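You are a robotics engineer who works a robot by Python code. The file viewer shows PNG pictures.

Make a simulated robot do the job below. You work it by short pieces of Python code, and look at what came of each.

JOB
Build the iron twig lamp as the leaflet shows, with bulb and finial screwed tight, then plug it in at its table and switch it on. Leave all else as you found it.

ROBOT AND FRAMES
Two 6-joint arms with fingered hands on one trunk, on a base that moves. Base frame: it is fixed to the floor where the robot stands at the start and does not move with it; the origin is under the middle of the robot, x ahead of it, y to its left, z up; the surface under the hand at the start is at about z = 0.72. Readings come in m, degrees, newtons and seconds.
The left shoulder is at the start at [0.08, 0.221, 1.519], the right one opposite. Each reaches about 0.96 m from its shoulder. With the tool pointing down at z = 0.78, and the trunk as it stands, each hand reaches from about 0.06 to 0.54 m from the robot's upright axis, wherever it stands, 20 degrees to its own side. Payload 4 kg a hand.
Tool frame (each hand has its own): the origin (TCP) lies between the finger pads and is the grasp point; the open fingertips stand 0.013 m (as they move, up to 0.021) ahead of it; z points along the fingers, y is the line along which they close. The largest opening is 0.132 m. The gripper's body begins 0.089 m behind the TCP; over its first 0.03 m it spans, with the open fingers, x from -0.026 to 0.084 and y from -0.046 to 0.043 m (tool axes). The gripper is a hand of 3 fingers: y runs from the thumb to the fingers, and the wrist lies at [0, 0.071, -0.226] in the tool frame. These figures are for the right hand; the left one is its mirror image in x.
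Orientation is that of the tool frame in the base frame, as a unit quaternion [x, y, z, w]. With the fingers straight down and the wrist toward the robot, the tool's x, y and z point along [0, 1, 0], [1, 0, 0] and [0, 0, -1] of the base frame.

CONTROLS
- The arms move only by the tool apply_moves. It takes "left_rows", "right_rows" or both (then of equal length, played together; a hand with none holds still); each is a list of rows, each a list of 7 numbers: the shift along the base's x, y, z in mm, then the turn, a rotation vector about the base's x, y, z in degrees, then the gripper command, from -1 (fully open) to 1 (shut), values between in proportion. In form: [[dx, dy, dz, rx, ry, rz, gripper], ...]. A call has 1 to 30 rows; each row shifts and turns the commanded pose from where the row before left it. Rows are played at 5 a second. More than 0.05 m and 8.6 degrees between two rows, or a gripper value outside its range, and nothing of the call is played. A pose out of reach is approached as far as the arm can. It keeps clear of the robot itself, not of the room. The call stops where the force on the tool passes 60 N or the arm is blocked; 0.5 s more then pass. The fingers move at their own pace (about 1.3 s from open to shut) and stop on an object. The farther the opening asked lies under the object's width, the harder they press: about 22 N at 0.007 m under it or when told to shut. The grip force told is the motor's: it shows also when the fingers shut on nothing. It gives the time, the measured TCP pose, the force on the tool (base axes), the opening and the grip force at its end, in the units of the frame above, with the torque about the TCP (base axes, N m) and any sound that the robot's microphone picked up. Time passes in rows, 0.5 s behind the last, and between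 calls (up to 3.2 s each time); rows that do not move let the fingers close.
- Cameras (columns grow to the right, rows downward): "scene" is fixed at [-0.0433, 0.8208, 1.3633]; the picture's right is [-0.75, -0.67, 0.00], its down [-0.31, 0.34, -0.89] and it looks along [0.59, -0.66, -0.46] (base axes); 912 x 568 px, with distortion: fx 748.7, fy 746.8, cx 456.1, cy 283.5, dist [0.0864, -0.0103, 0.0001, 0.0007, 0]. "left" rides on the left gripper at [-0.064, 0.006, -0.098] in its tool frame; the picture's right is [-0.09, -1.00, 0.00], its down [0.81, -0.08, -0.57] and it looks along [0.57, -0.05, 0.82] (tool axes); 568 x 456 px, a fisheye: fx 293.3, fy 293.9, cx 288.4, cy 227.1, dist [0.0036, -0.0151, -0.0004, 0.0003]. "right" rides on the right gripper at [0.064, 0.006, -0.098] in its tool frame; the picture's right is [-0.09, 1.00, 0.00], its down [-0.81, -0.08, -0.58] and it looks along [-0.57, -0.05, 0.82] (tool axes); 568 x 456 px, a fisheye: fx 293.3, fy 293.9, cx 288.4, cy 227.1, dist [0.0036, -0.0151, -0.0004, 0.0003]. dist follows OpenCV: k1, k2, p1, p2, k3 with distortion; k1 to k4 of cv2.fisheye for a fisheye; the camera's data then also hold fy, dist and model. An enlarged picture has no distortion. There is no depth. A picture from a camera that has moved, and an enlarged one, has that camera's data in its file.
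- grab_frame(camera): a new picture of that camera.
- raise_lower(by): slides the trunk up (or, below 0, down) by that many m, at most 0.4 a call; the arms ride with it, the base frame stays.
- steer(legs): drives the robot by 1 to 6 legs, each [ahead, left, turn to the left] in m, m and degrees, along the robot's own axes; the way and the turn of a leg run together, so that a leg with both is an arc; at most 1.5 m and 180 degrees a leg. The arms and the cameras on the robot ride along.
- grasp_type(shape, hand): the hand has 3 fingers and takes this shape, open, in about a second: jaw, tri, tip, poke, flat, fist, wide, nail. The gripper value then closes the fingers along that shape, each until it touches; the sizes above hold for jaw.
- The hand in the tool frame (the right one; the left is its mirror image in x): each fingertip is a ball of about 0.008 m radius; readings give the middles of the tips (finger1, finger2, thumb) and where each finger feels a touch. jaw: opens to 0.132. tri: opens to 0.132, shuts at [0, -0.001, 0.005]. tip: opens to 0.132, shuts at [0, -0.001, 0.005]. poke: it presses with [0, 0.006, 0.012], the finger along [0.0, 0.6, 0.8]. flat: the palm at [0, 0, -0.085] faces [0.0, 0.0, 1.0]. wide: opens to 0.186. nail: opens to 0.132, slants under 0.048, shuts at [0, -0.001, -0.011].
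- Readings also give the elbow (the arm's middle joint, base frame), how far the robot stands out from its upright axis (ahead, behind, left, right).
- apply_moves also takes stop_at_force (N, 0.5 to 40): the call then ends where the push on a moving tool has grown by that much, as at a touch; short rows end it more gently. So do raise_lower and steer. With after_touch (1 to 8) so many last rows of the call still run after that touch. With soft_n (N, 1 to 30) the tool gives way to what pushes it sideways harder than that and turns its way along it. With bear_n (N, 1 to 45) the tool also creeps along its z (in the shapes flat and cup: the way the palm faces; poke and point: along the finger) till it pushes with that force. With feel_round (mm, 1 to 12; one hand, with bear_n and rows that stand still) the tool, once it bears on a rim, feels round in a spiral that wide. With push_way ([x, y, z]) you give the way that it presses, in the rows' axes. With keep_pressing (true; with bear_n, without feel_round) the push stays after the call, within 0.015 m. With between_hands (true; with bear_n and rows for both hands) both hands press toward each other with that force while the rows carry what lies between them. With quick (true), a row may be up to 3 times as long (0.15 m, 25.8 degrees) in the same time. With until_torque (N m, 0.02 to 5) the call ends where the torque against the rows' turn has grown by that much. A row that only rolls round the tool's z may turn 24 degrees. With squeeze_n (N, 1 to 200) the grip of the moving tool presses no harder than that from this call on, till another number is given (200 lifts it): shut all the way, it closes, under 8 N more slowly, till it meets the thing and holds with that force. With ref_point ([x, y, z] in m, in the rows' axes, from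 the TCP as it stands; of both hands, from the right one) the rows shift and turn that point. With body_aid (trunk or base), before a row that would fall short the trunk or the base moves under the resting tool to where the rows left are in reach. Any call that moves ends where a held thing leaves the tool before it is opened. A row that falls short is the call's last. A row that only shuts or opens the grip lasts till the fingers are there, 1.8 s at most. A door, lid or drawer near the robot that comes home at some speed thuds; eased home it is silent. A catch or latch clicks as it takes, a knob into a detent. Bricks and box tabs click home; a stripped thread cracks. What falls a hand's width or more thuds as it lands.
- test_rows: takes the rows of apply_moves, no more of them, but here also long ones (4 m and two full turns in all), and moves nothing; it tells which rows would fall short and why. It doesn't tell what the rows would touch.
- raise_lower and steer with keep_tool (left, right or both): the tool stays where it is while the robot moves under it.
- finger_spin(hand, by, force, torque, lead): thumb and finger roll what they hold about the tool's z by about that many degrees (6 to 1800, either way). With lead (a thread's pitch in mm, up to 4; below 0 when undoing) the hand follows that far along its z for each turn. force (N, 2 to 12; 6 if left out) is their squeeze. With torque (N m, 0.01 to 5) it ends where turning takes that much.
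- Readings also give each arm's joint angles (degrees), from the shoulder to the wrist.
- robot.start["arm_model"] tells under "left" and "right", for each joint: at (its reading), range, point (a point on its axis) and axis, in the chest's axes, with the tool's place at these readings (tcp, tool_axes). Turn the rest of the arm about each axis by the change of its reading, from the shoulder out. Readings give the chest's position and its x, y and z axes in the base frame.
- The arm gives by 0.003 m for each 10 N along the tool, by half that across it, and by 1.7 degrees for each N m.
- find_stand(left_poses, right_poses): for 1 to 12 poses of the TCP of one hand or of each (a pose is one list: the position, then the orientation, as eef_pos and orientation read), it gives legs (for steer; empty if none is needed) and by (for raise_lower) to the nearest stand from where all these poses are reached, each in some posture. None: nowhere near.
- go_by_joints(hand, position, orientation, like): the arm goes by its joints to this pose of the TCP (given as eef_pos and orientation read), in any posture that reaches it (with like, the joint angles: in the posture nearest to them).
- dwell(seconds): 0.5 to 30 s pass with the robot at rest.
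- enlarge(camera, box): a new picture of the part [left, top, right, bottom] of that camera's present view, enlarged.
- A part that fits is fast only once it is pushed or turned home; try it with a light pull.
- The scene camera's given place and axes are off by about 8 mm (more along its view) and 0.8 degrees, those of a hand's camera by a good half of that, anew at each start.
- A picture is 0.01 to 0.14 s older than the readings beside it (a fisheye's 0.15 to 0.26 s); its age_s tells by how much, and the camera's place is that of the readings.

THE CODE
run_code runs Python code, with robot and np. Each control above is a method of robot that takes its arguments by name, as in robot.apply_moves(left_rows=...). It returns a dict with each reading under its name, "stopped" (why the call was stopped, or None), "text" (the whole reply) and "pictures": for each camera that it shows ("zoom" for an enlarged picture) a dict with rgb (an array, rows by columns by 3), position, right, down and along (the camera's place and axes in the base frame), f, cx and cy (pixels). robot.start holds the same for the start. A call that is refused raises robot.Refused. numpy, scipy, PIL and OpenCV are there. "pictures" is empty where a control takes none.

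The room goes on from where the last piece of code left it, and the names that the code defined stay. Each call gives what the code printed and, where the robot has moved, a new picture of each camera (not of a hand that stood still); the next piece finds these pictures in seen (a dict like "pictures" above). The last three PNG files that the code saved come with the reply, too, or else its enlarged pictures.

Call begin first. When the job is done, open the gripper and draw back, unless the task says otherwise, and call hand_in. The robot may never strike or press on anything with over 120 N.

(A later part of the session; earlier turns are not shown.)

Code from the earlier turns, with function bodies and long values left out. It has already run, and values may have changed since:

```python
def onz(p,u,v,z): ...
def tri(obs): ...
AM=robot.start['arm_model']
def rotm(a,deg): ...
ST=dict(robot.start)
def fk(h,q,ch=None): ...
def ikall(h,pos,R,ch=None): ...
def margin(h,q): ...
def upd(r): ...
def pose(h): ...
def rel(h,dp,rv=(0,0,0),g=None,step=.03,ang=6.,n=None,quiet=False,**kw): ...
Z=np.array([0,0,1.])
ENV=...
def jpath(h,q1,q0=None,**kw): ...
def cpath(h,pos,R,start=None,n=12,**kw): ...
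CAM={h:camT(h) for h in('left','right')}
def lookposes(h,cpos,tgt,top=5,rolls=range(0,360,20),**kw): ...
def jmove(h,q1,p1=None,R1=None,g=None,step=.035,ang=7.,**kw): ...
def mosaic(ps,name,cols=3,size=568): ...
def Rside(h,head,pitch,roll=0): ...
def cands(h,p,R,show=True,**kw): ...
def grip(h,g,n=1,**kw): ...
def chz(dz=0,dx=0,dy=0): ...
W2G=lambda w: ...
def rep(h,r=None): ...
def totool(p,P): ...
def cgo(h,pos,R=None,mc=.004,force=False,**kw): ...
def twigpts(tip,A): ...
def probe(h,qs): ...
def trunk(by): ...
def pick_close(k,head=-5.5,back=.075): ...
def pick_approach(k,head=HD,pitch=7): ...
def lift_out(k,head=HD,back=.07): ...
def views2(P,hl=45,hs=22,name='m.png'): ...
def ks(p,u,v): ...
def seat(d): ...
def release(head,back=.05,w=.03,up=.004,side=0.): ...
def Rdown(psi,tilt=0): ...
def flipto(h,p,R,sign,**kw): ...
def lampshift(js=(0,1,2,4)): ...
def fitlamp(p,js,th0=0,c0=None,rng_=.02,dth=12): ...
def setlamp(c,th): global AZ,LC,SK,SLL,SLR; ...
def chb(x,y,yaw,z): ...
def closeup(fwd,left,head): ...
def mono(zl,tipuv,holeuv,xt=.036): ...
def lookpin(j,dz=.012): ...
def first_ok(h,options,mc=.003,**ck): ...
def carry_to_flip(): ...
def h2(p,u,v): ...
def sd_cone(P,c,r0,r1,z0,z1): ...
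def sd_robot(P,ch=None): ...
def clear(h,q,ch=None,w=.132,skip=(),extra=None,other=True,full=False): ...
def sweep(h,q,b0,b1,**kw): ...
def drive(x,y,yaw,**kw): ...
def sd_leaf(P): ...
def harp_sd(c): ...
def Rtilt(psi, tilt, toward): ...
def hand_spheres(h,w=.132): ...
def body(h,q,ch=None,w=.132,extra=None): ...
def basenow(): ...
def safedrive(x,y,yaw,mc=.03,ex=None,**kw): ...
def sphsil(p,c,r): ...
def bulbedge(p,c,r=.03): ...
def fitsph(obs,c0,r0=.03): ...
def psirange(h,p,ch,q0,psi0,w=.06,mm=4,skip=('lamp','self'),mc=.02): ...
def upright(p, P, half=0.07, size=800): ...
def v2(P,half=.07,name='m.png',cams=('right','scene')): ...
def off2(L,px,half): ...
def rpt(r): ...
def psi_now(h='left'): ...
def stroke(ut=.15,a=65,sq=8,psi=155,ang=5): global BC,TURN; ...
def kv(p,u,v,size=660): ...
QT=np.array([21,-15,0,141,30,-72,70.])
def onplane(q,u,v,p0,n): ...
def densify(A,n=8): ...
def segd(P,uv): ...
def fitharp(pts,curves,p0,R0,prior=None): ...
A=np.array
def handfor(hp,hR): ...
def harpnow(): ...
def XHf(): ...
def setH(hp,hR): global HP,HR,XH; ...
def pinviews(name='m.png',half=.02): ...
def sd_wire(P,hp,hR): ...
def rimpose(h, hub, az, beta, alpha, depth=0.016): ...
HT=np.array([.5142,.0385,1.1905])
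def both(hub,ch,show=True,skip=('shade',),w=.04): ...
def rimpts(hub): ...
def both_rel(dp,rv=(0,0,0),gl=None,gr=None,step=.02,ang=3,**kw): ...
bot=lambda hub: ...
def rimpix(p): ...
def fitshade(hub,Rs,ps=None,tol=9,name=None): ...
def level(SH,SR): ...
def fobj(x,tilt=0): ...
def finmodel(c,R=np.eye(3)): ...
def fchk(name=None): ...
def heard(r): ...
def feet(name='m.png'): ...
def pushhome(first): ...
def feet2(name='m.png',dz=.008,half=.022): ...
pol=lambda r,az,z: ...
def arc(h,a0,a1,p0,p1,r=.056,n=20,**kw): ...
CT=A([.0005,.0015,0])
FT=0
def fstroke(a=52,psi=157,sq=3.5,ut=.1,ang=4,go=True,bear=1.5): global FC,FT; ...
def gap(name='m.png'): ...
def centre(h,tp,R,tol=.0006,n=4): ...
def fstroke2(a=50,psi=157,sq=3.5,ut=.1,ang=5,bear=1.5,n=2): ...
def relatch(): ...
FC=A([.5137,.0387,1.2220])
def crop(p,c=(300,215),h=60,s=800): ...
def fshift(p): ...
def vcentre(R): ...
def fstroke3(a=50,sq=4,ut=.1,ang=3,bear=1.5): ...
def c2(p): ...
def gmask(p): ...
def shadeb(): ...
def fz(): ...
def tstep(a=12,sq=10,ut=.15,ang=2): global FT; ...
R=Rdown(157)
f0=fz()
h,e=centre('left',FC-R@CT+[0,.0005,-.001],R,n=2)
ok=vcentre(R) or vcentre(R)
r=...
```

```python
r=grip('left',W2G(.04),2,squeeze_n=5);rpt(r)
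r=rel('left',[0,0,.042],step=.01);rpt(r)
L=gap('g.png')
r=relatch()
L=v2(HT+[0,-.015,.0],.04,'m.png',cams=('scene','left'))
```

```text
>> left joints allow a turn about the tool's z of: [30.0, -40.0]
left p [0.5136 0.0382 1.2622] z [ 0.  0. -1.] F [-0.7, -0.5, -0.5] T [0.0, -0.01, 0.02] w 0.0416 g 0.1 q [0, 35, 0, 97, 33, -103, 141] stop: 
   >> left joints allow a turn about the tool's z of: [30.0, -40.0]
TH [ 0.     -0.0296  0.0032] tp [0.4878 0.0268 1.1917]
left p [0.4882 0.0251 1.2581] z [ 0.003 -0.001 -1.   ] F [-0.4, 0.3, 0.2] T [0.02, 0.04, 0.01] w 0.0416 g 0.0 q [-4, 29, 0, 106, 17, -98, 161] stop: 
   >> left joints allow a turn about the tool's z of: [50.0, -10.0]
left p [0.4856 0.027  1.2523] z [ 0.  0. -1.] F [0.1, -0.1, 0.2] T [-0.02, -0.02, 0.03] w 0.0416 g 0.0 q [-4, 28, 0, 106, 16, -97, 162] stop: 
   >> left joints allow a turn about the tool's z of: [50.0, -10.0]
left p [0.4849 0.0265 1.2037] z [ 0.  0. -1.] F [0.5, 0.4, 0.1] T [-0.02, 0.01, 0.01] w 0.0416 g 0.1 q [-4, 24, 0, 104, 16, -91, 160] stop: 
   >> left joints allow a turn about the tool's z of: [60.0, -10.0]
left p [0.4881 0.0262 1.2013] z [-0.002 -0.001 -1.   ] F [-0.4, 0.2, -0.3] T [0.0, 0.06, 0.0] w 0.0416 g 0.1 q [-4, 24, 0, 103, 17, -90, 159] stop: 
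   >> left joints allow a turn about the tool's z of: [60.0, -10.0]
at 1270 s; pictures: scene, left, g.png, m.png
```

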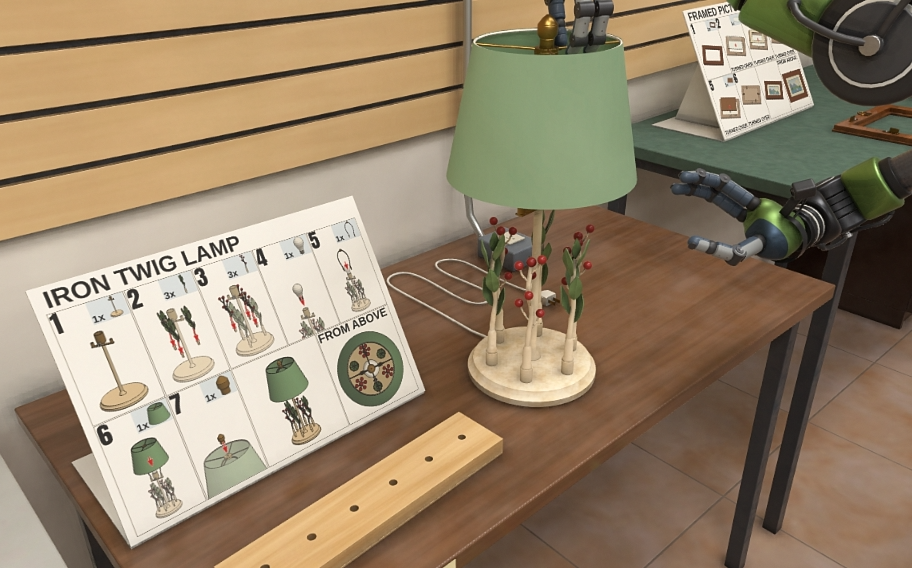

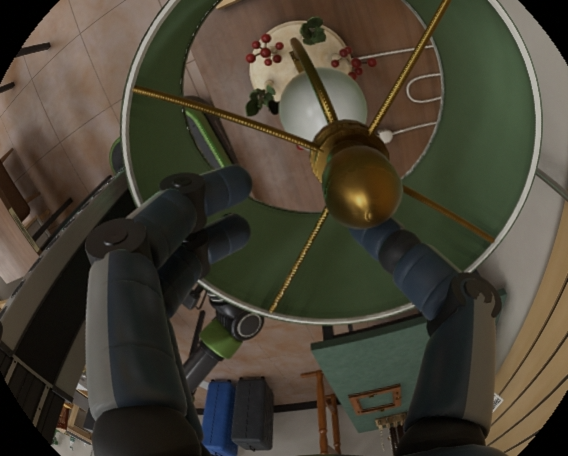

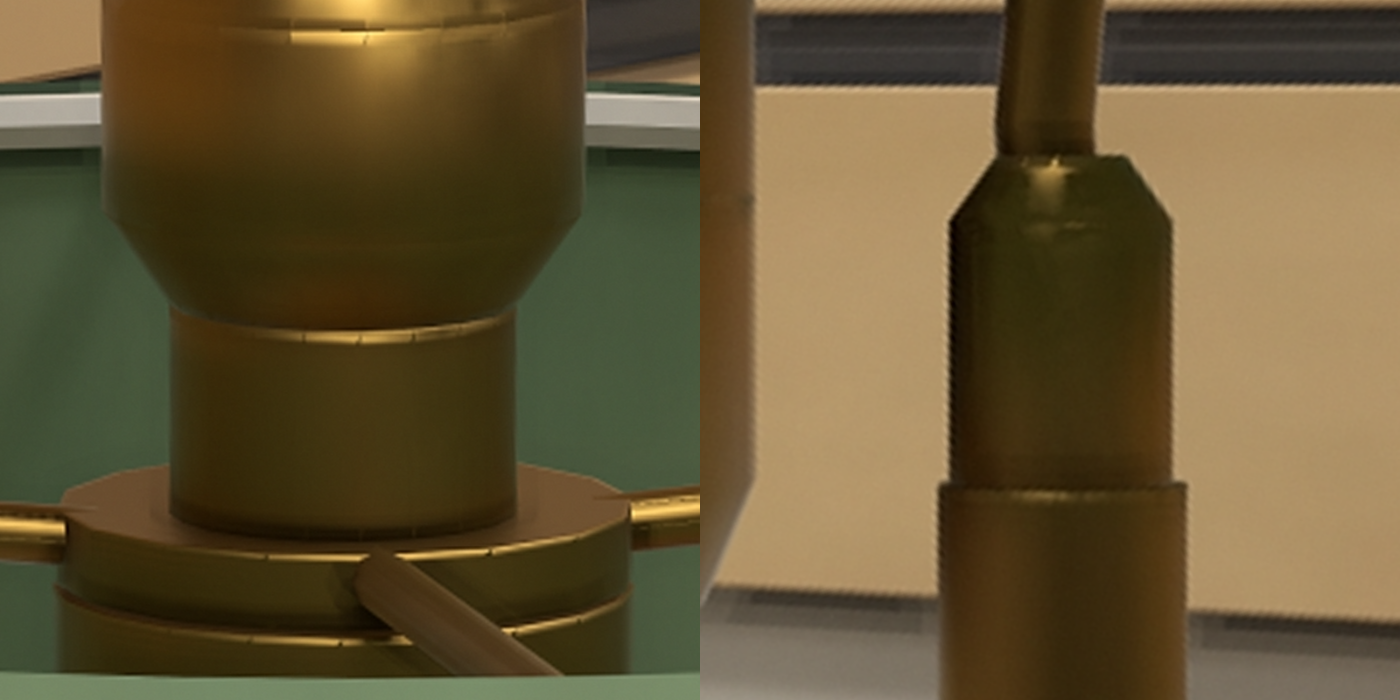

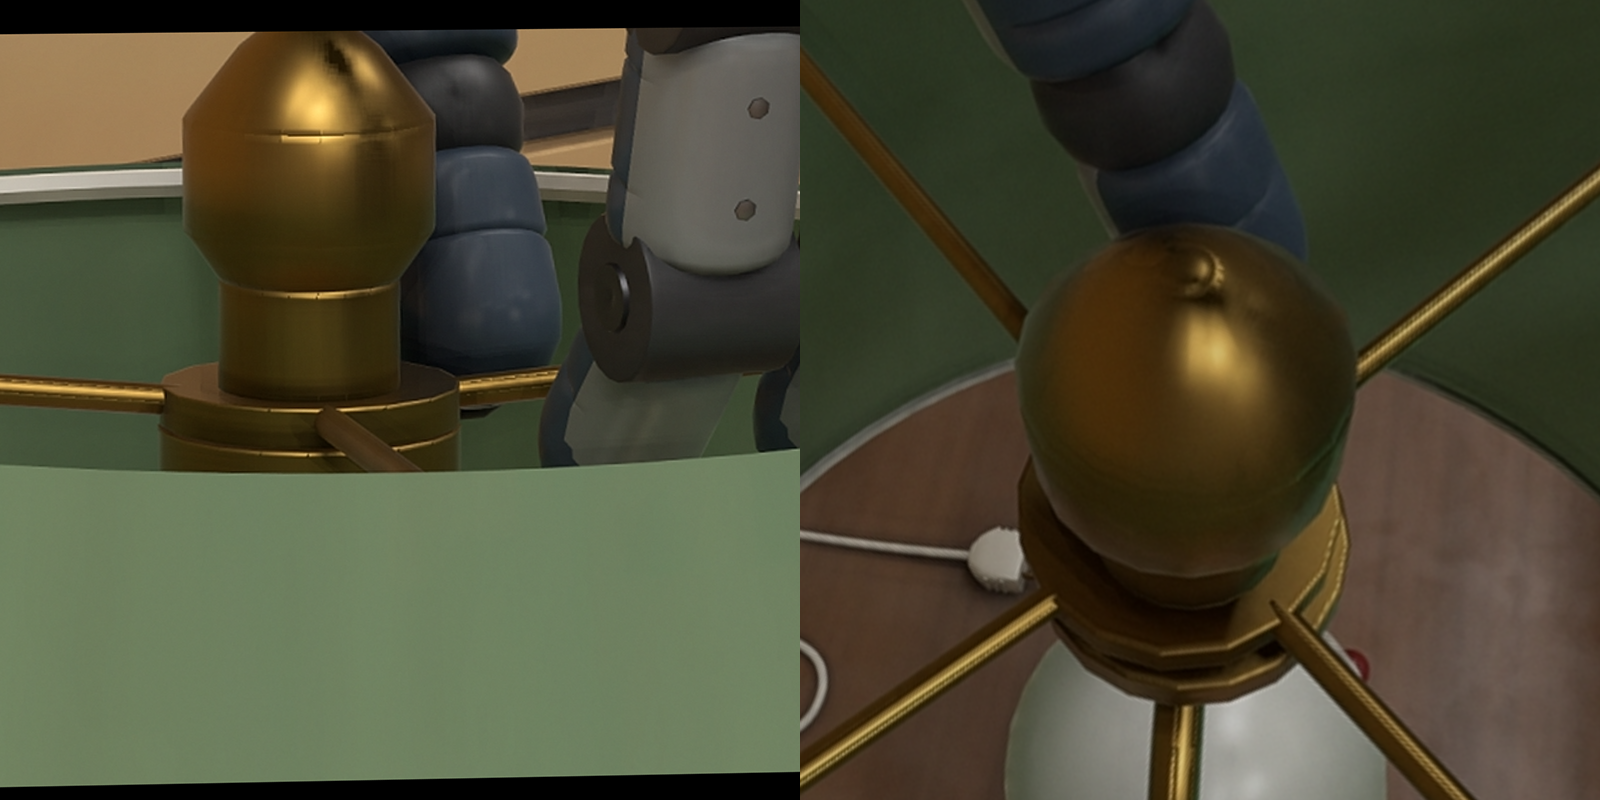

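```python
r=rel('left',[0,0,-.016],step=.0015,stop_at_force=3);rpt(r)
r=rel('left',[0,0,.01],step=.003);rpt(r)
r=rel('left',[0,0,.06],step=.01);rpt(r)
r=upd(robot.dwell(seconds=2));rpt(r)
L=gap();print(shadeb())
```

```text
left p [0.4869 0.0258 1.1912] z [ 0.003 -0.001 -1.   ] F [0.0, -0.3, 2.6] T [-0.03, -0.06, -0.03] w 0.0399 g 0.0 q [-4, 23, 0, 103, 17, -89, 159] stop: stopped in row 9 (left hand): the force on the tool changed by as much as was asked; the commanded pose now li
    > left_touch: [-, -, [-0.0012, -0.0267, 0.0121]]
    > heard: snap
   >> left joints allow a turn about the tool's z of: [60.0, -10.0]
   >> heard: snap
   >> stopped in row 9 (left hand): the force on the tool changed by as much as was asked; the commanded pose now lies on the row's line, as far along as the tool got
left p [0.4861 0.0273 1.2012] z [-0.002  0.003 -1.   ] F [0.5, 0.3, 1.1] T [0.01, 0.02, 0.0] w 0.0412 g 0.0 q [-4, 24, 0, 103, 17, -90, 159] stop: 
   >> left joints allow a turn about the tool's z of: [60.0, -10.0]
left p [0.4873 0.0265 1.2609] z [-0.001  0.002 -1.   ] F [0.5, 0.3, 0.2] T [0.0, 0.01, -0.03] w 0.0409 g 0.1 q [-4, 29, 0, 107, 17, -98, 162] stop: 
   >> left joints allow a turn about the tool's z of: [50.0, -10.0]
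[196, 205, 198]
at 1277 s; pictures: scene, left, m.png
```

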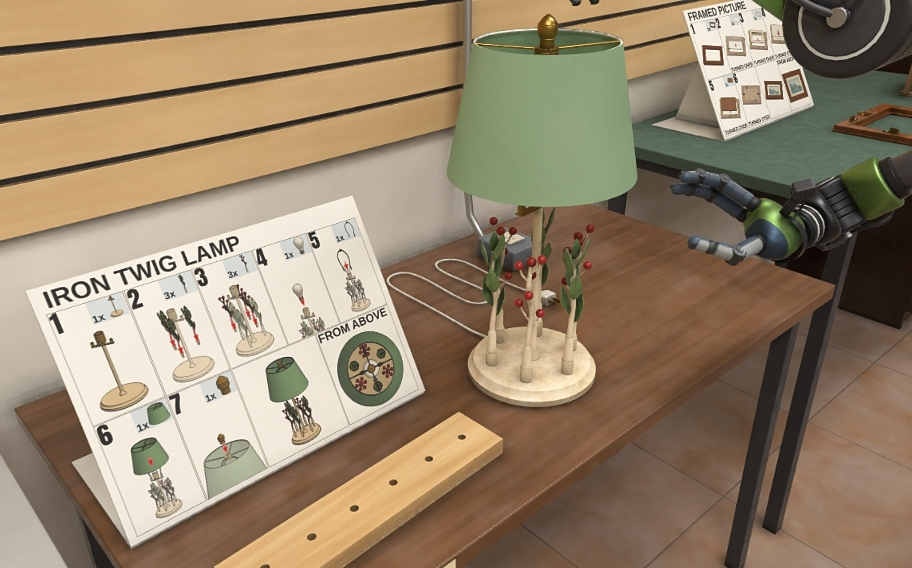

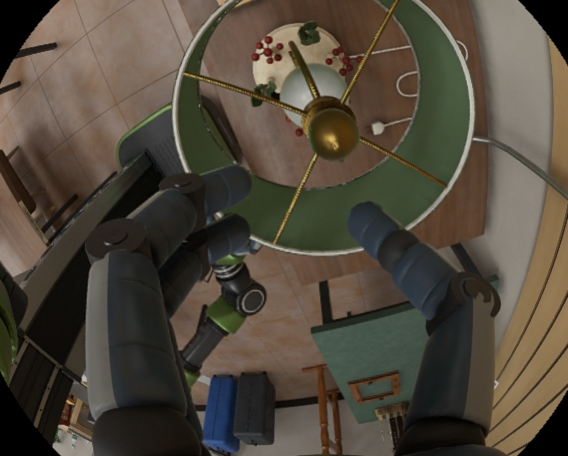

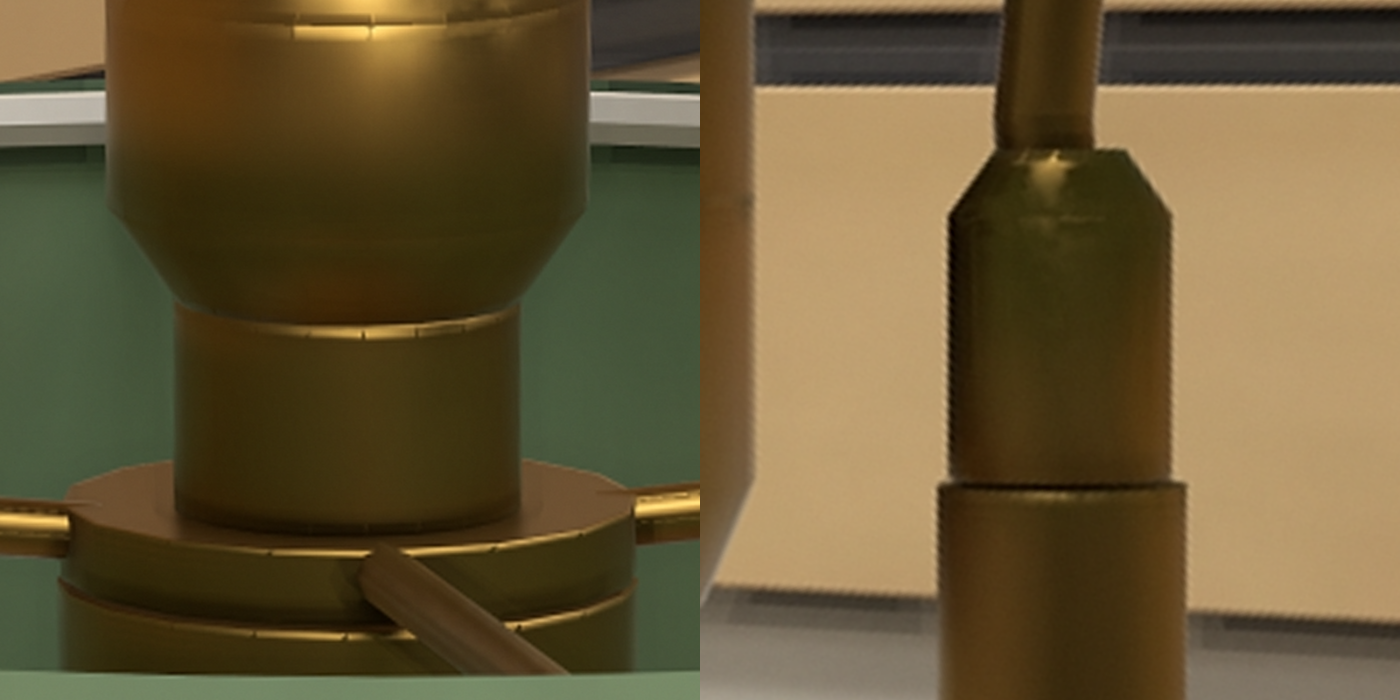

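```python
PL=A([.62,-.147,.733]);OB=A([.776,-.2425,.768])
L=v2(PL,.04,None,cams=('scene','right','left'))+v2(OB,.05,None,cams=('scene',))
mosaic(L,'m.png',2,700)
```

```text
at 1277 s; pictures: m.png
```

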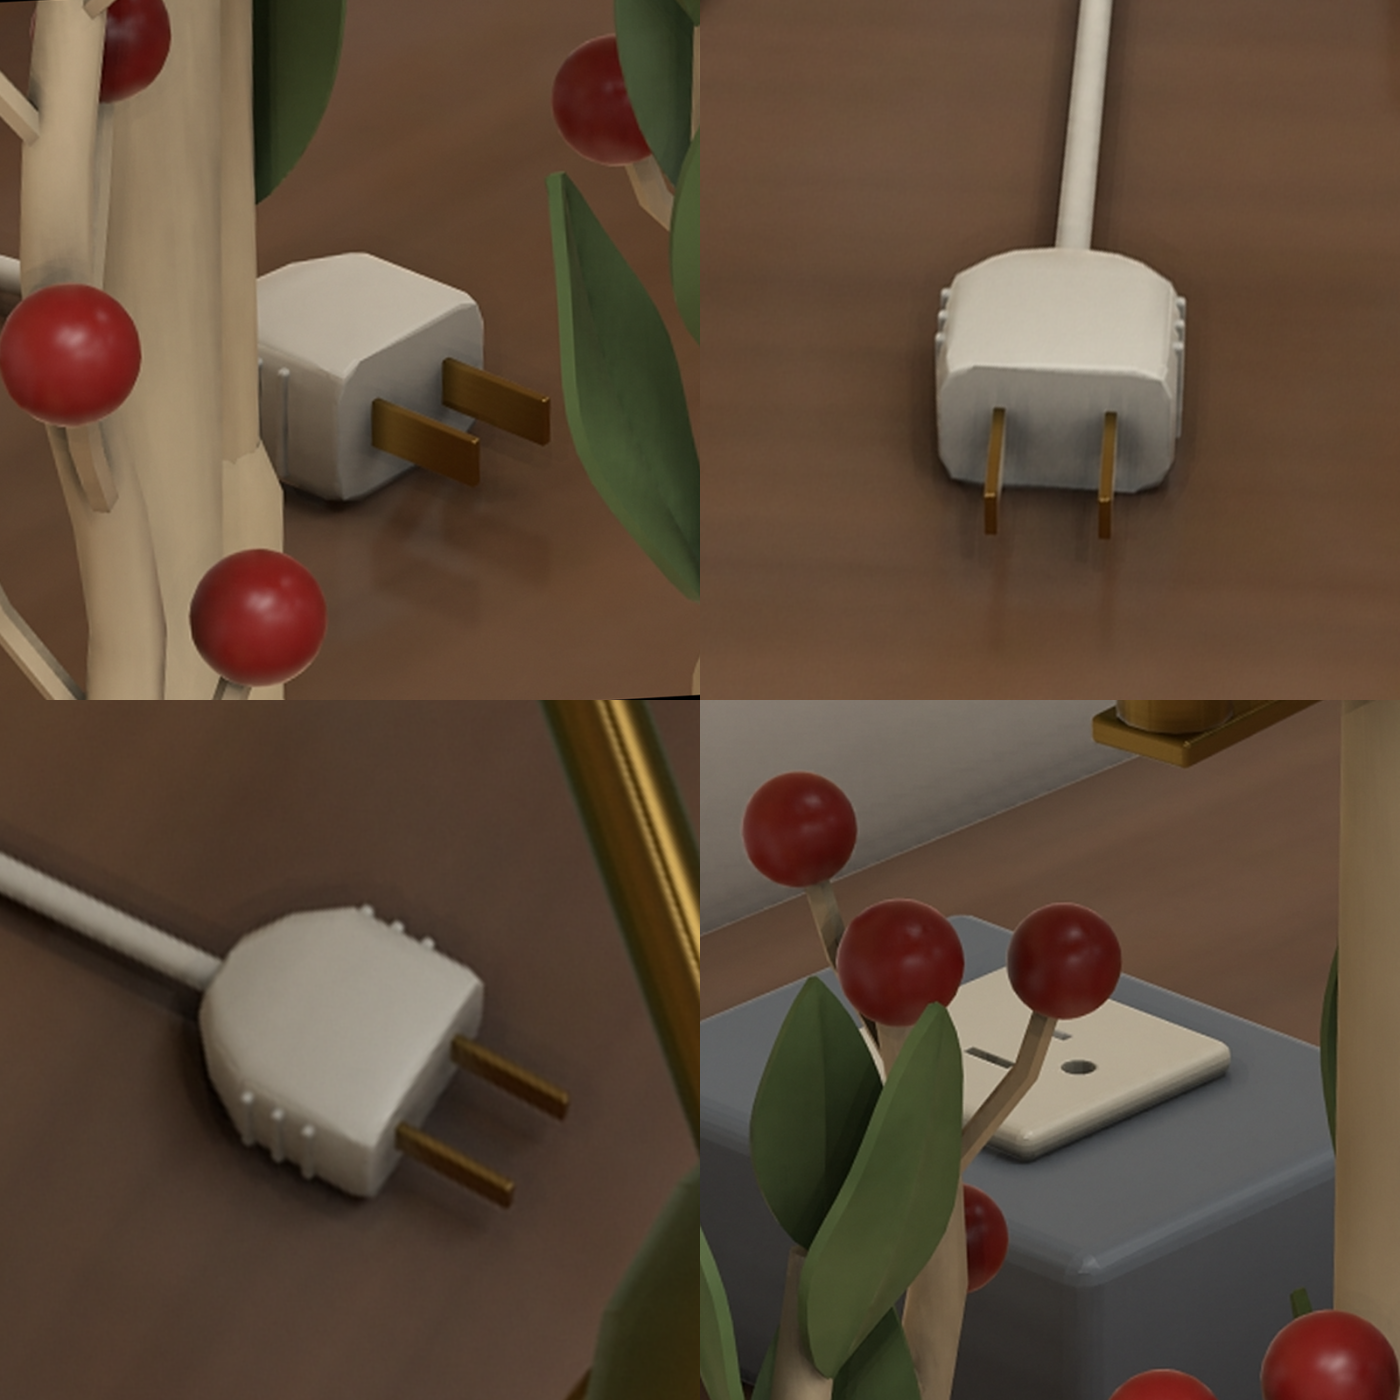

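```python
s_,r_,l_,o_=L
def T3(*o):
    return tri([kv(p,u,v,700) for p,u,v in o])
pts={'rootL':T3((s_,375,400),(r_,299,409),(l_,401,427)),'tipL':T3((s_,476,438),(r_,290,494),(l_,513,486)),'rootR':T3((s_,446,359),(r_,411,412),(l_,457,339)),'tipR':T3((s_,546,398),(r_,405,498),(l_,567,396)),
 'tipLb':T3((s_,476,485),(r_,290,533)),'topfrontL':T3((s_,358,365),(r_,273,367),(l_,381,418)),'botfrontL':T3((s_,343,498),(r_,256,480)),'rear':T3((r_,373,248),(l_,215,268))}
for k,v in pts.items():print(k,v)
print(onz(*kv(o_,379,367,700),.768),onz(*kv(o_,267,350,700),.768),onz(*kv(o_,370,337,700),.768))
```

```text
rootL (array([ 0.6114, -0.1409,  0.7318]), [0.8, 0.1, 0.7])
tipL (array([ 0.5967, -0.1396,  0.732 ]), [0.7, 0.2, 0.7])
rootR (array([ 0.6102, -0.1535,  0.7319]), [0.7, 0.1, 0.7])
tipR (array([ 0.5957, -0.1522,  0.7318]), [0.7, 0.2, 0.7])
tipLb (array([ 0.5974, -0.1395,  0.7257]), [0.2, 0.2])
topfrontL (array([ 0.6126, -0.1386,  0.7371]), [0.4, 0.5, 0.8])
botfrontL (array([ 0.613 , -0.136 ,  0.7203]), [0.5, 0.5])
rear (array([ 0.6385, -0.1501,  0.7329]), [0.5, 0.5])
[ 0.769  -0.2402  0.768 ] [ 0.7852 -0.2352  0.768 ] [ 0.7763 -0.2478  0.768 ]
at 1277 s; pictures: none, as the robot has not moved
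```

```python
PF=A([.611,-.1472,.729]);HD=-5.3
Uv=rotm(Z,HD)@A([1.,0,0]);Vv=np.cross(Z,Uv)
SL=A([.7812,-.2428,.768])
def plugposes(tilt):
    Rg=Rside('right',HD,90+tilt);tips=PF+Uv*.014+[0,0,.003];pg=tips-Rg[:,2]*.005
    Rr=rotm(Vv,-90);Ri=Rr@Rg;pi=SL+Rr@(pg-PF)
    return pg,Rg,pi,Ri
res=[]
for tilt in (10,15):
  pg,Rg,pi,Ri=plugposes(tilt)
  for bx in (0,.06,.12,.17):
    for by in (-.3,-.2,-.1,0):
      for cz in (1.2,1.3,1.4):
        ch=chb(bx,by,0,cz)
        for q in ikall('right',pg,Rg,ch):
            if margin('right',q)<5 or q[1]>20:continue
            c1=clear('right',q,ch=ch,w=.05,skip=('plug','table'),other=False)
            if c1[0]<.015:continue
            a=cpath('right',pg+[0,0,.09],Rg,start=q,n=3,ch=ch,w=.05,skip=('plug','table'),other=False)
            if not a['ok']:continue
            b=cpath('right',pi+[0,0,.05],Ri,start=a['q'],n=9,ch=ch,w=.03,skip=('plug',),other=False)
            if not b['ok'] or b['jump']>30:continue
            c=cpath('right',pi,Ri,start=b['q'],n=2,ch=ch,w=.03,skip=('plug','outlet'),other=False)
            if not c['ok']:continue
            res.append((min(margin('right',q),a['margin'],b['margin'],c['margin']),tilt,bx,by,cz,q.round().astype(int).tolist(),c['q'].round().astype(int).tolist(),min(c1,a['clear'],b['clear'],c['clear']),b['jump']))
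res.sort(key=lambda x:-x[0])
for x in res[:30]:print(x)
```

```text
(np.float64(17.0), 15, 0.17, -0.2, 1.3, [-24, 15, 0, 83, 41, -87, 127], [-23, -6, 0, 89, 71, -13, 26], (0.042, 'table'), 26)
(np.float64(15.2), 10, 0.12, 0, 1.4, [0, 14, 0, 67, 41, -88, 95], [12, 7, 0, 51, 109, -50, -29], (0.035, 'table'), 24)
(np.float64(13.5), 10, 0.17, 0, 1.4, [0, 6, 0, 78, 41, -90, 97], [13, -1, 0, 61, 106, -50, -26], (0.035, 'table'), 22)
(np.float64(12.8), 15, 0.12, 0, 1.4, [0, 18, 0, 61, 41, -90, 96], [11, 6, 0, 57, 100, -47, -17], (0.042, 'table'), 23)
(np.float64(11.6), 10, 0.12, -0.1, 1.3, [-12, 14, 0, 84, 41, -93, 115], [-5, -2, 0, 81, 94, -30, -2], (0.035, 'table'), 29)
(np.float64(10.8), 15, 0.17, 0, 1.4, [0, 9, 0, 73, 41, -93, 99], [13, -3, 0, 67, 98, -48, -15], (0.042, 'table'), 22)
(np.float64(10.5), 10, 0.17, -0.1, 1.3, [-13, 7, 0, 94, 41, -94, 118], [-6, -10, 0, 89, 94, -29, -2], (0.035, 'table'), 29)
(np.float64(9.5), 15, 0.12, -0.1, 1.3, [-11, 17, 0, 79, 43, -95, 117], [-5, -2, 0, 85, 80, -31, 14], (0.042, 'table'), 24)
(np.float64(8.2), 15, 0.17, -0.1, 1.3, [-13, 10, 0, 90, 43, -96, 119], [-5, -10, 0, 92, 80, -30, 14], (0.042, 'table'), 25)
(np.float64(7.2), 10, 0.17, -0.2, 1.2, [-26, 15, 0, 100, 39, -97, 136], [-23, -8, 0, 104, 41, -18, 56], (0.028, 'table'), 17)
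(np.float64(6.4), 15, 0.17, -0.1, 1.3, [-13, 9, 0, 90, -137, 96, -61], [-5, -10, 0, 92, -100, 30, -166], (0.042, 'table'), 25)
(np.float64(6.2), 15, 0.12, -0.1, 1.3, [-11, 17, 0, 79, -137, 95, -63], [-5, -2, 0, 85, -100, 31, -166], (0.042, 'table'), 24)
(np.float64(5.9), 15, 0.17, -0.2, 1.2, [-24, 17, 0, 96, 42, -99, 138], [-23, -8, 0, 107, 32, -24, 68], (0.034, 'table'), 14)
(np.float64(3.4), 10, 0.12, 0, 1.3, [0, 13, 0, 86, 42, -101, 106], [12, -1, 0, 80, 90, -46, -2], (0.035, 'table'), 21)
(np.float64(3.4), 15, 0.17, -0.2, 1.3, [-24, 15, 0, 83, -139, 87, -53], [-23, -6, 0, 89, -109, 13, -154], (0.042, 'table'), 26)
(np.float64(1.6), 10, 0.17, 0, 1.3, [0, 5, 0, 96, 42, -103, 108], [13, -9, 0, 88, 89, -48, -1], (0.035, 'table'), 21)
(np.float64(1.3), 15, 0.12, 0, 1.3, [0, 16, 0, 81, -137, 103, -72], [11, -2, 0, 84, -99, 46, -170], (0.042, 'table'), 20)
(np.float64(1.2), 15, 0.12, 0, 1.3, [0, 16, 0, 81, 43, -103, 108], [11, -2, 0, 84, 81, -46, 10], (0.042, 'table'), 20)
(np.float64(0.7), 10, 0.12, -0.1, 1.2, [-12, 17, 0, 97, 42, -105, 126], [-5, -5, 0, 101, 66, -33, 30], (0.027, 'table'), 20)
(np.float64(0.7), 10, 0.12, -0.1, 1.2, [-12, 17, 0, 97, -138, 105, -54], [-5, -5, 0, 100, -114, 33, -150], (0.027, 'table'), 20)
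at 1277 s; pictures: none, as the robot has not moved
```

```python
for h in('left','right'):print(h,fk(h,QT)[0],fk(h,QT)[1][:,2].round(2))
print(cpath('left',[.30,.12,1.28],Rdown(130),w=.04))
q1=cpath('left',[.30,.12,1.28],Rdown(130),w=.04)['q']
for qt in (QT,[30,-15,0,135,30,-72,90],[35,-10,0,125,30,-80,110]):
    print(qt,fk('left',qt)[0],jpath('left',qt,q0=q1,w=.04),clear('left',qt,ch=chb(.13,-.05,0,1.38),w=.04,other=False,full=True),fk('left',qt,chb(.13,-.05,0,1.38))[0])
print(jpath('right',QT,w=.091),clear('right',QT,ch=chb(.13,-.05,0,1.38),w=.04,other=False,full=True))
pg,Rg,pi,Ri=plugposes(12);ch=chb(.13,-.05,0,1.38)
for k in cands('right',pg+[0,0,.1],Rg,ch=ch,w=.05,other=False):pass
for k in cands('right',pg,Rg,ch=ch,w=.05,other=False,skip=('plug','table')):pass
for k in cands('right',pi,Ri,ch=ch,w=.03,other=False,skip=('plug','outlet')):pass
```

```text
left [0.3625 0.2291 1.2619] [ 0.75  0.5  -0.44]
right [ 0.3656 -0.4832  1.2618] [ 0.75 -0.49 -0.44]
{'ok': False, 't': np.float64(0.75), 'q': array([   8.,   17.,    0.,  131.,   35., -115.,  151.])}
[ 21. -15.   0. 141.  30. -72.  70.] [0.3625 0.2291 1.2619] (0.06, 'shade') {'shade': 0.052} [0.6278 0.3059 1.0642]
[30, -15, 0, 135, 30, -72, 90] [0.3211 0.2847 1.1846] (0.063, 'shade') {} [0.5869 0.3617 0.9868]
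[35, -10, 0, 125, 30, -80, 110] [0.2913 0.2952 1.1055] (0.065, 'shade') {} [0.5573 0.3724 0.9076]
(0.054, 'shade') {}
   [  -6.   13.    0.   89.   42. -101.  114.] (0.08, 'plug') 14 185
   [  -6.   13.    0.   89. -138.  101.  -66.] (0.08, 'plug') 14 238
   [ -6.  14.   0.  71.  41. -88. 103.] (0.052, 'outlet') 27 173
   [  -6.   14.    0.   71. -139.   88.  -77.] (0.052, 'outlet') 25 239
   [  4.   1.   0.  64. 106. -40. -20.] (0.04, 'table') 58 51
   [  4.   1.   0.  64. -74.  40. 160.] (0.04, 'table') 12 231
at 1277 s; pictures: none, as the robot has not moved
```

```python
r=cgo('left',[.42,.07,1.28],Rdown(140),step=.02);rpt(r)
QL=[30,-15,0,135,30,-72,90]
c=jpath('left',QL,w=.04);print(c);assert c[0]>.03
r=jmove('left',QL)
r=cgo('right',[.31,-.12,.987],None,step=.02)
c=jpath('right',QT,w=.091);print(c);assert c[0]>.03
r=jmove('right',QT)
```

```text
check {'ok': True, 'clear': (0.046, 'shade'), 'margin': np.float64(5.6), 'jump': 1, 'q': array([   2.9,   24.6,    0. ,  118.5,   27.8, -109.4,  154.2])}
left p [0.4213 0.0696 1.2809] z [ 0.004 -0.    -1.   ] F [0.4, 0.4, 0.1] T [0.0, 0.02, 0.0] w 0.0409 g 0.0 q [3, 24, 0, 120, 28, -110, 155] stop: 
   >> left joints allow a turn about the tool's z of: [10.0, -20.0]
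(0.029, 'shade')
Traceback (most recent call last):
  File "code245", line 3, in <module>
    c=jpath('left',QL,w=.04);print(c);assert c[0]>.03
                                             ^^^^^^^^
AssertionError
at 1279 s; pictures: scene, left
```

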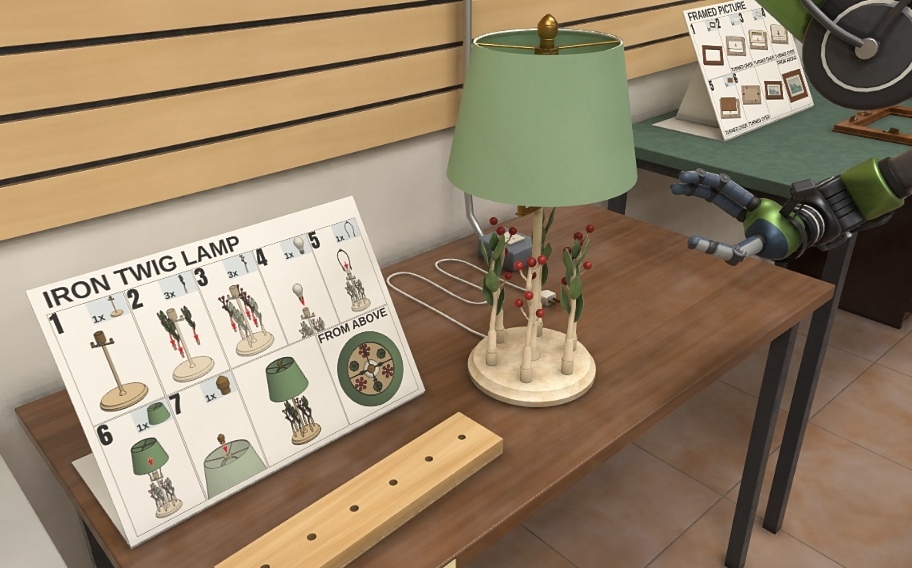

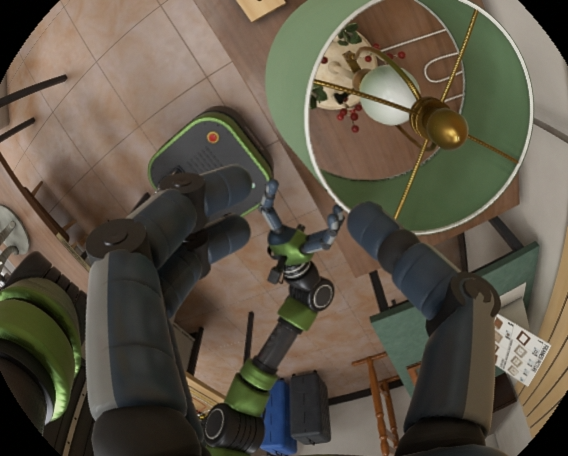

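```python
qm=[20,18,0,125,28,-105,150];print(fk('left',qm)[0],jpath('left',qm,w=.04),jpath('left',QL,q0=qm,w=.04))
assert jpath('left',qm,w=.04)[0]>.04 and jpath('left',QL,q0=qm,w=.04)[0]>.04
r=jmove('left',qm);r=jmove('left',QL)
r=cgo('right',[.31,-.12,.987],None,step=.02)
c=jpath('right',QT,w=.091);print(c);assert c[0]>.03
r=jmove('right',QT)
```

```text
[0.3887 0.2048 1.2654] (0.062, 'shade') (0.101, 'shade')
left p [0.3889 0.2051 1.2664] z [ 0.091  0.035 -0.995] F [0.3, 0.0, 0.4] T [-0.01, 0.0, -0.01] w 0.0409 g 0.0 q [20, 18, 0, 126, 28, -106, 151] stop: 
left p [0.32   0.2851 1.1825] z [ 0.492  0.51  -0.706] F [0.2, -0.4, -0.8] T [0.0, -0.02, 0.01] w 0.0409 g 0.0 q [30, -16, 0, 136, 30, -72, 89] stop: 
  check {'ok': True, 'clear': (0.067, 'shade'), 'margin': np.float64(36.2), 'jump': 1, 'q': array([ -4.3,  -2.5,   0. ,  53.1,  94.8, -78.8, -68.3])}
right p [ 0.3098 -0.1204  0.9876] z [0.656 0.706 0.265] F [-0.7, -0.1, 0.3] T [-0.01, 0.0, 0.03] w 0.091 g 0.1 q [-4, -3, 0, 54, 95, -79, -68] stop: 
(0.102, 'shade')
right p [ 0.3633 -0.4822  1.2626] z [ 0.747 -0.493 -0.447] F [0.1, -0.7, -0.1] T [-0.02, 0.03, 0.01] w 0.091 g 0.1 q [21, -16, 0, 142, 30, -72, 70] stop:
at 1289 s; pictures: scene, right, left
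```

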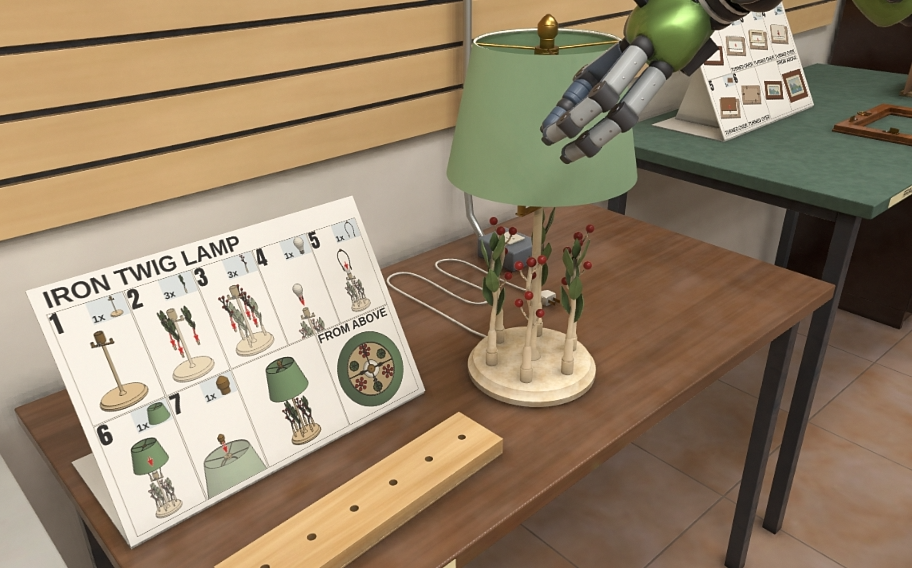

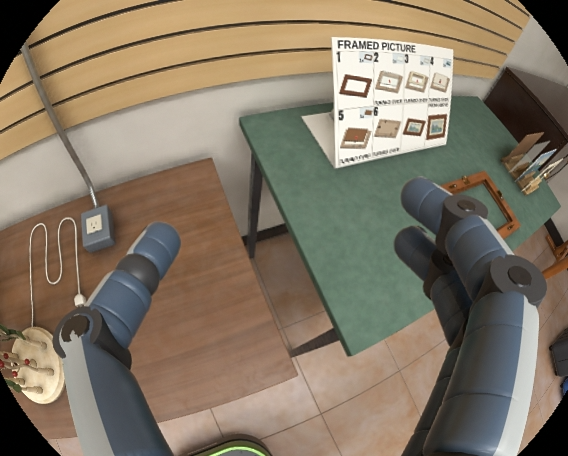

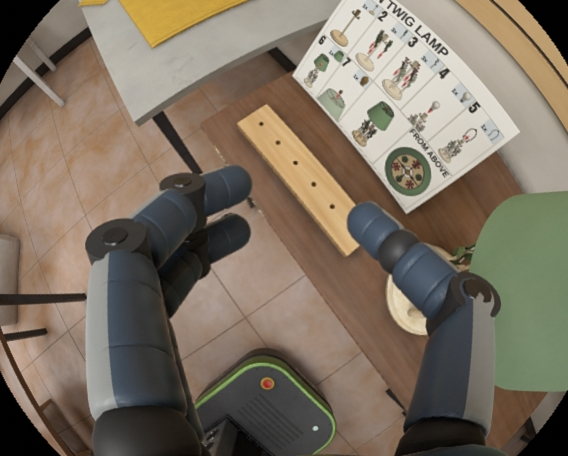

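```python
r=safedrive(.13,-.05,0);print(heard(r))
dz=1.38-ST['chest position'][2]
for h in('left','right'):
    c=min(clear(h,ST[h+'_joint angles'],ch=chz(dz*t),w=ST[h+'_width'],other=False) for t in np.linspace(0,1,8));print(h,c);assert c[0]>.04
r=upd(robot.raise_lower(by=float(dz)));rpt(r);rep('left');rep('right');print(basenow())
```

```text
left (0.122, 'shade')
right (0.244, 'wall')
drive None [0.1296, -0.0506, 0.7] [0.1283, -0.0493, 1.5783]
[]
left (0.098, 'shade')
right (0.222, 'shade')
left p [0.5841 0.3653 0.986 ] z [ 0.489  0.512 -0.706] F [0.3, 0.2, -0.3] T [-0.02, -0.04, 0.0] w 0.0409 g 0.1 q [30, -16, 0, 136, 30, -72, 90] stop: 
right p [ 0.6293 -0.4005  1.0646] z [ 0.749 -0.492 -0.444] F [1.4, -1.6, -0.6] T [-0.01, 0.01, 0.0] w 0.091 g 0.1 q [21, -16, 0, 142, 30, -72, 70] stop: 
[0.1296, -0.0506, 0.7, 1.3802]
at 1295 s; pictures: scene, right, left
```

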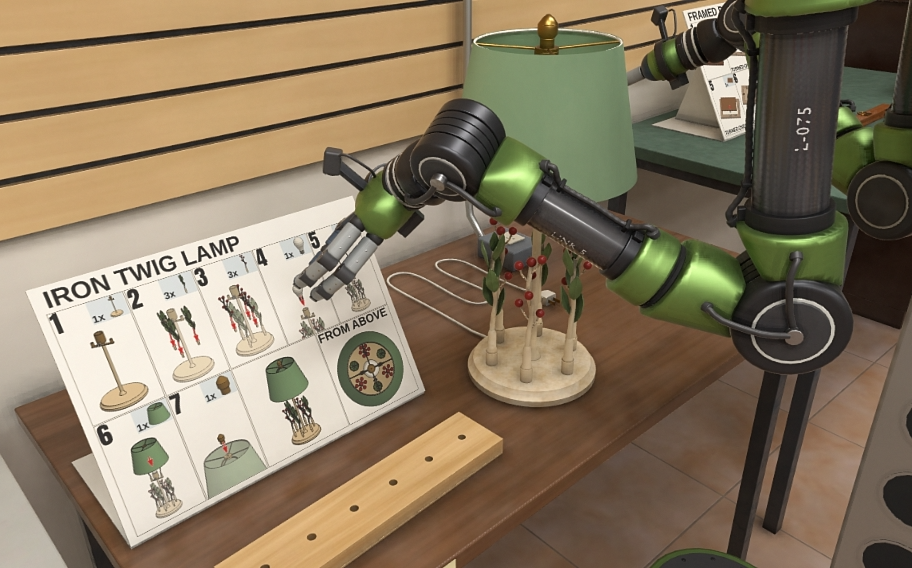

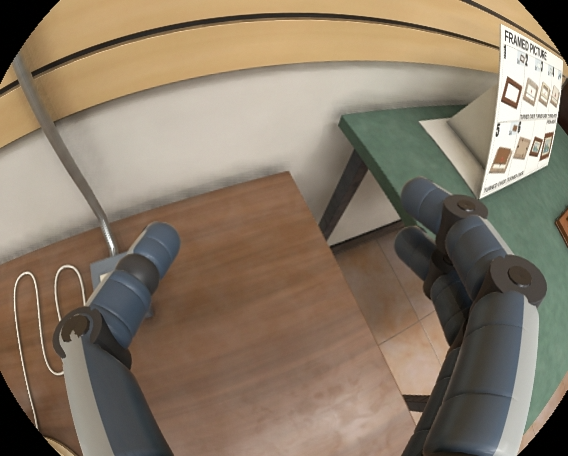

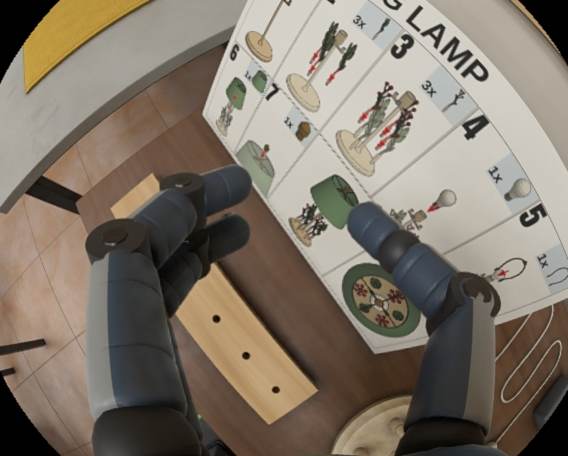

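```python
for cp in ([.70,.17,.95],[.68,.22,1.0],[.72,.1,.93]):
    print(cp);o=lookposes('left',cp,[.70,-.2,.70],top=3,w=.04)
    globals().setdefault('LO',{})[tuple(cp)]=o
print(jpath('right',[-6,13,0,89,42,-101,114],w=.06))
```

```text
[0.7, 0.17, 0.95]
[0.68, 0.22, 1.0]
[0.72, 0.1, 0.93]
(0.081, 'twigs')
at 1295 s; pictures: none, as the robot has not moved
```

```python
rng=np.random.default_rng(0);rg=A(AM['left']['range']);print(rg)
def campose(h,q,ch=None):
    p,R,_=fk(h,q,ch);return p+R@CAM[h][0],R@CAM[h][1],p,R
def losclear(c,T,keys=('twigs','lamp','shade','leaflet','lbulb','harp')):
    P=c+(T-c)*np.linspace(.05,.9,25)[:,None];return min(float(ENV[k](P).min()) for k in keys)
best=[];qc=A(ST['left_joint angles'])
for i in range(60000):
    q=A([rng.uniform(-10,60),rng.uniform(-10,70),0,rng.uniform(20,140),rng.uniform(-160,160),rng.uniform(-108,-10),rng.uniform(-165,165)])
    c,Rc,p,R=campose('left',q)
    if not(.6<c[0]<.86 and .05<c[1]<.4 and .82<c[2]<1.15):continue
    d=(SL-c);D=np.linalg.norm(d);v=Rc.T@d/D
    if v[2]<.72 or v[1]>-.15:continue
    if losclear(c,SL)<.01:continue
    cl=clear('left',q,w=.04,other=False)
    if cl[0]<.04:continue
    best.append((round(D,3),q.round(),c.round(3),v.round(2),cl))
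best.sort(key=lambda x:x[0]);print(len(best))
for b in best[:15]:print(b,jpath('left',b[1],w=.04))
```

```text
[[-107.  107.]
 [ -66.  124.]
 [   0.    0.]
 [   2.  147.]
 [-164.  164.]
 [-115.  115.]
 [-172.  172.]]
18
(np.float64(0.575), array([ 37.,  -2.,   0.,  82., 104., -89., 114.]), array([0.612, 0.295, 0.883]), array([ 0.1 , -0.5 ,  0.86]), (0.045, 'twigs')) (0.041, 'leaflet')
(np.float64(0.576), array([  31.,    6.,    0.,   92.,   79., -105.,  114.]), array([0.648, 0.291, 0.94 ]), array([ 0.56, -0.4 ,  0.73]), (0.048, 'leaflet')) (0.048, 'leaflet')
(np.float64(0.596), array([ 32.,  -3.,   0., 107.,  74., -88., 130.]), array([0.615, 0.298, 0.957]), array([ 0.41, -0.23,  0.88]), (0.064, 'twigs')) (0.062, 'leaflet')
(np.float64(0.611), array([ 37.,  -0.,   0., 100.,  84., -97., 123.]), array([0.61 , 0.314, 0.952]), array([ 0.39, -0.38,  0.84]), (0.073, 'twigs')) (0.066, 'leaflet')
(np.float64(0.619), array([ 35.,   7.,   0.,  98.,  91., -92., 153.]), array([0.642, 0.313, 1.002]), array([ 0.2 , -0.61,  0.77]), (0.047, 'shade')) (0.046, 'shade')
(np.float64(0.62), array([ 35.,  -4.,   0., 109.,  94., -90., 108.]), array([0.621, 0.296, 1.03 ]), array([ 0.13, -0.33,  0.94]), (0.041, 'shade')) (0.039, 'shade')
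(np.float64(0.642), array([  22.,   15.,    0.,  113.,   23., -103., -131.]), array([0.602, 0.302, 1.057]), array([-0.07, -0.28,  0.96]), (0.052, 'leaflet')) (0.04, 'leaflet')
(np.float64(0.642), array([  21.,   35.,    0.,   84.,   38.,  -90., -134.]), array([0.756, 0.31 , 1.095]), array([-0.02, -0.61,  0.8 ]), (0.05, 'shade')) (0.029, 'leaflet')
(np.float64(0.644), array([  30.,    8.,    0.,  113.,   61., -106.,  157.]), array([0.615, 0.321, 1.031]), array([ 0.56, -0.19,  0.81]), (0.064, 'shade')) (0.064, 'shade')
(np.float64(0.646), array([ 19.,  31.,   0.,  90.,  73., -80., 148.]), array([0.822, 0.279, 1.147]), array([-0.08, -0.31,  0.95]), (0.042, 'shade')) (0.001, 'leaflet')
(np.float64(0.647), array([ 36.,  -8.,   0., 103., 111., -68., 106.]), array([0.622, 0.338, 1.005]), array([-0.3 , -0.17,  0.94]), (0.062, 'leaflet')) (0.057, 'leaflet')
(np.float64(0.651), array([  21.,   48.,    0.,   59.,   22., -103., -107.]), array([0.76 , 0.324, 1.087]), array([-0.02, -0.62,  0.78]), (0.07, 'shade')) (-0.011, 'leaflet')
(np.float64(0.673), array([ 39.,  -2.,   0., 107.,  96., -63., 146.]), array([0.631, 0.363, 1.02 ]), array([-0.35, -0.43,  0.83]), (0.086, 'leaflet')) (0.061, 'leaflet')
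(np.float64(0.687), array([ 39.,  -1.,   0.,  92., 135., -73., 104.]), array([0.638, 0.375, 1.03 ]), array([-0.62, -0.25,  0.74]), (0.087, 'leaflet')) (0.053, 'leaflet')
(np.float64(0.695), array([  22.,   68.,    0.,   22.,   28., -105., -111.]), array([0.782, 0.343, 1.143]), array([ 0.23, -0.48,  0.84]), (0.073, 'wall')) (-0.021, 'leaflet')
at 1295 s; pictures: none, as the robot has not moved
```

```python
q=[35,-2,0,100,86,-92,125];c=jpath('left',q,w=.04);print(c);assert c[0]>.045
r=jmove('left',q)
pg,Rg,pi,Ri=plugposes(12)
k=[k for k in cands('right',pi+[-.01,0,.035],Ri,w=.06) if k['q'][5]<0][0];c=jpath('right',k['q'],w=.091);print(c)
assert c[0]>.025
r=jmove('right',k['q'],k['p'],k['R'],g=W2G(.06))
LA=v2(SL,.03,'m.png',cams=('right','left','scene'))
```

```text
(0.058, 'twigs')
left p [0.5877 0.1876 0.9173] z [ 0.161 -0.762 -0.627] F [0.0, 0.0, -0.4] T [-0.03, 0.0, 0.03] w 0.0411 g 0.1 q [35, -3, 0, 100, 86, -93, 124] stop: 
   [  4.  -3.   0.  76.  97. -39.  -9.] (0.029, 'outlet') 63 79
   [  4.  -3.   0.  76. -83.  39. 171.] (0.029, 'outlet') 1 113
(0.031, 'outlet')
right p [ 0.7622 -0.2425  0.8184] z [ 0.975 -0.089 -0.204] F [-0.9, 1.1, -0.6] T [0.01, 0.01, 0.0] w 0.0599 g 0.1 q [5, -4, 0, 76, 97, -40, -9] stop:
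at 1302 s; pictures: scene, right, left, m.png
```

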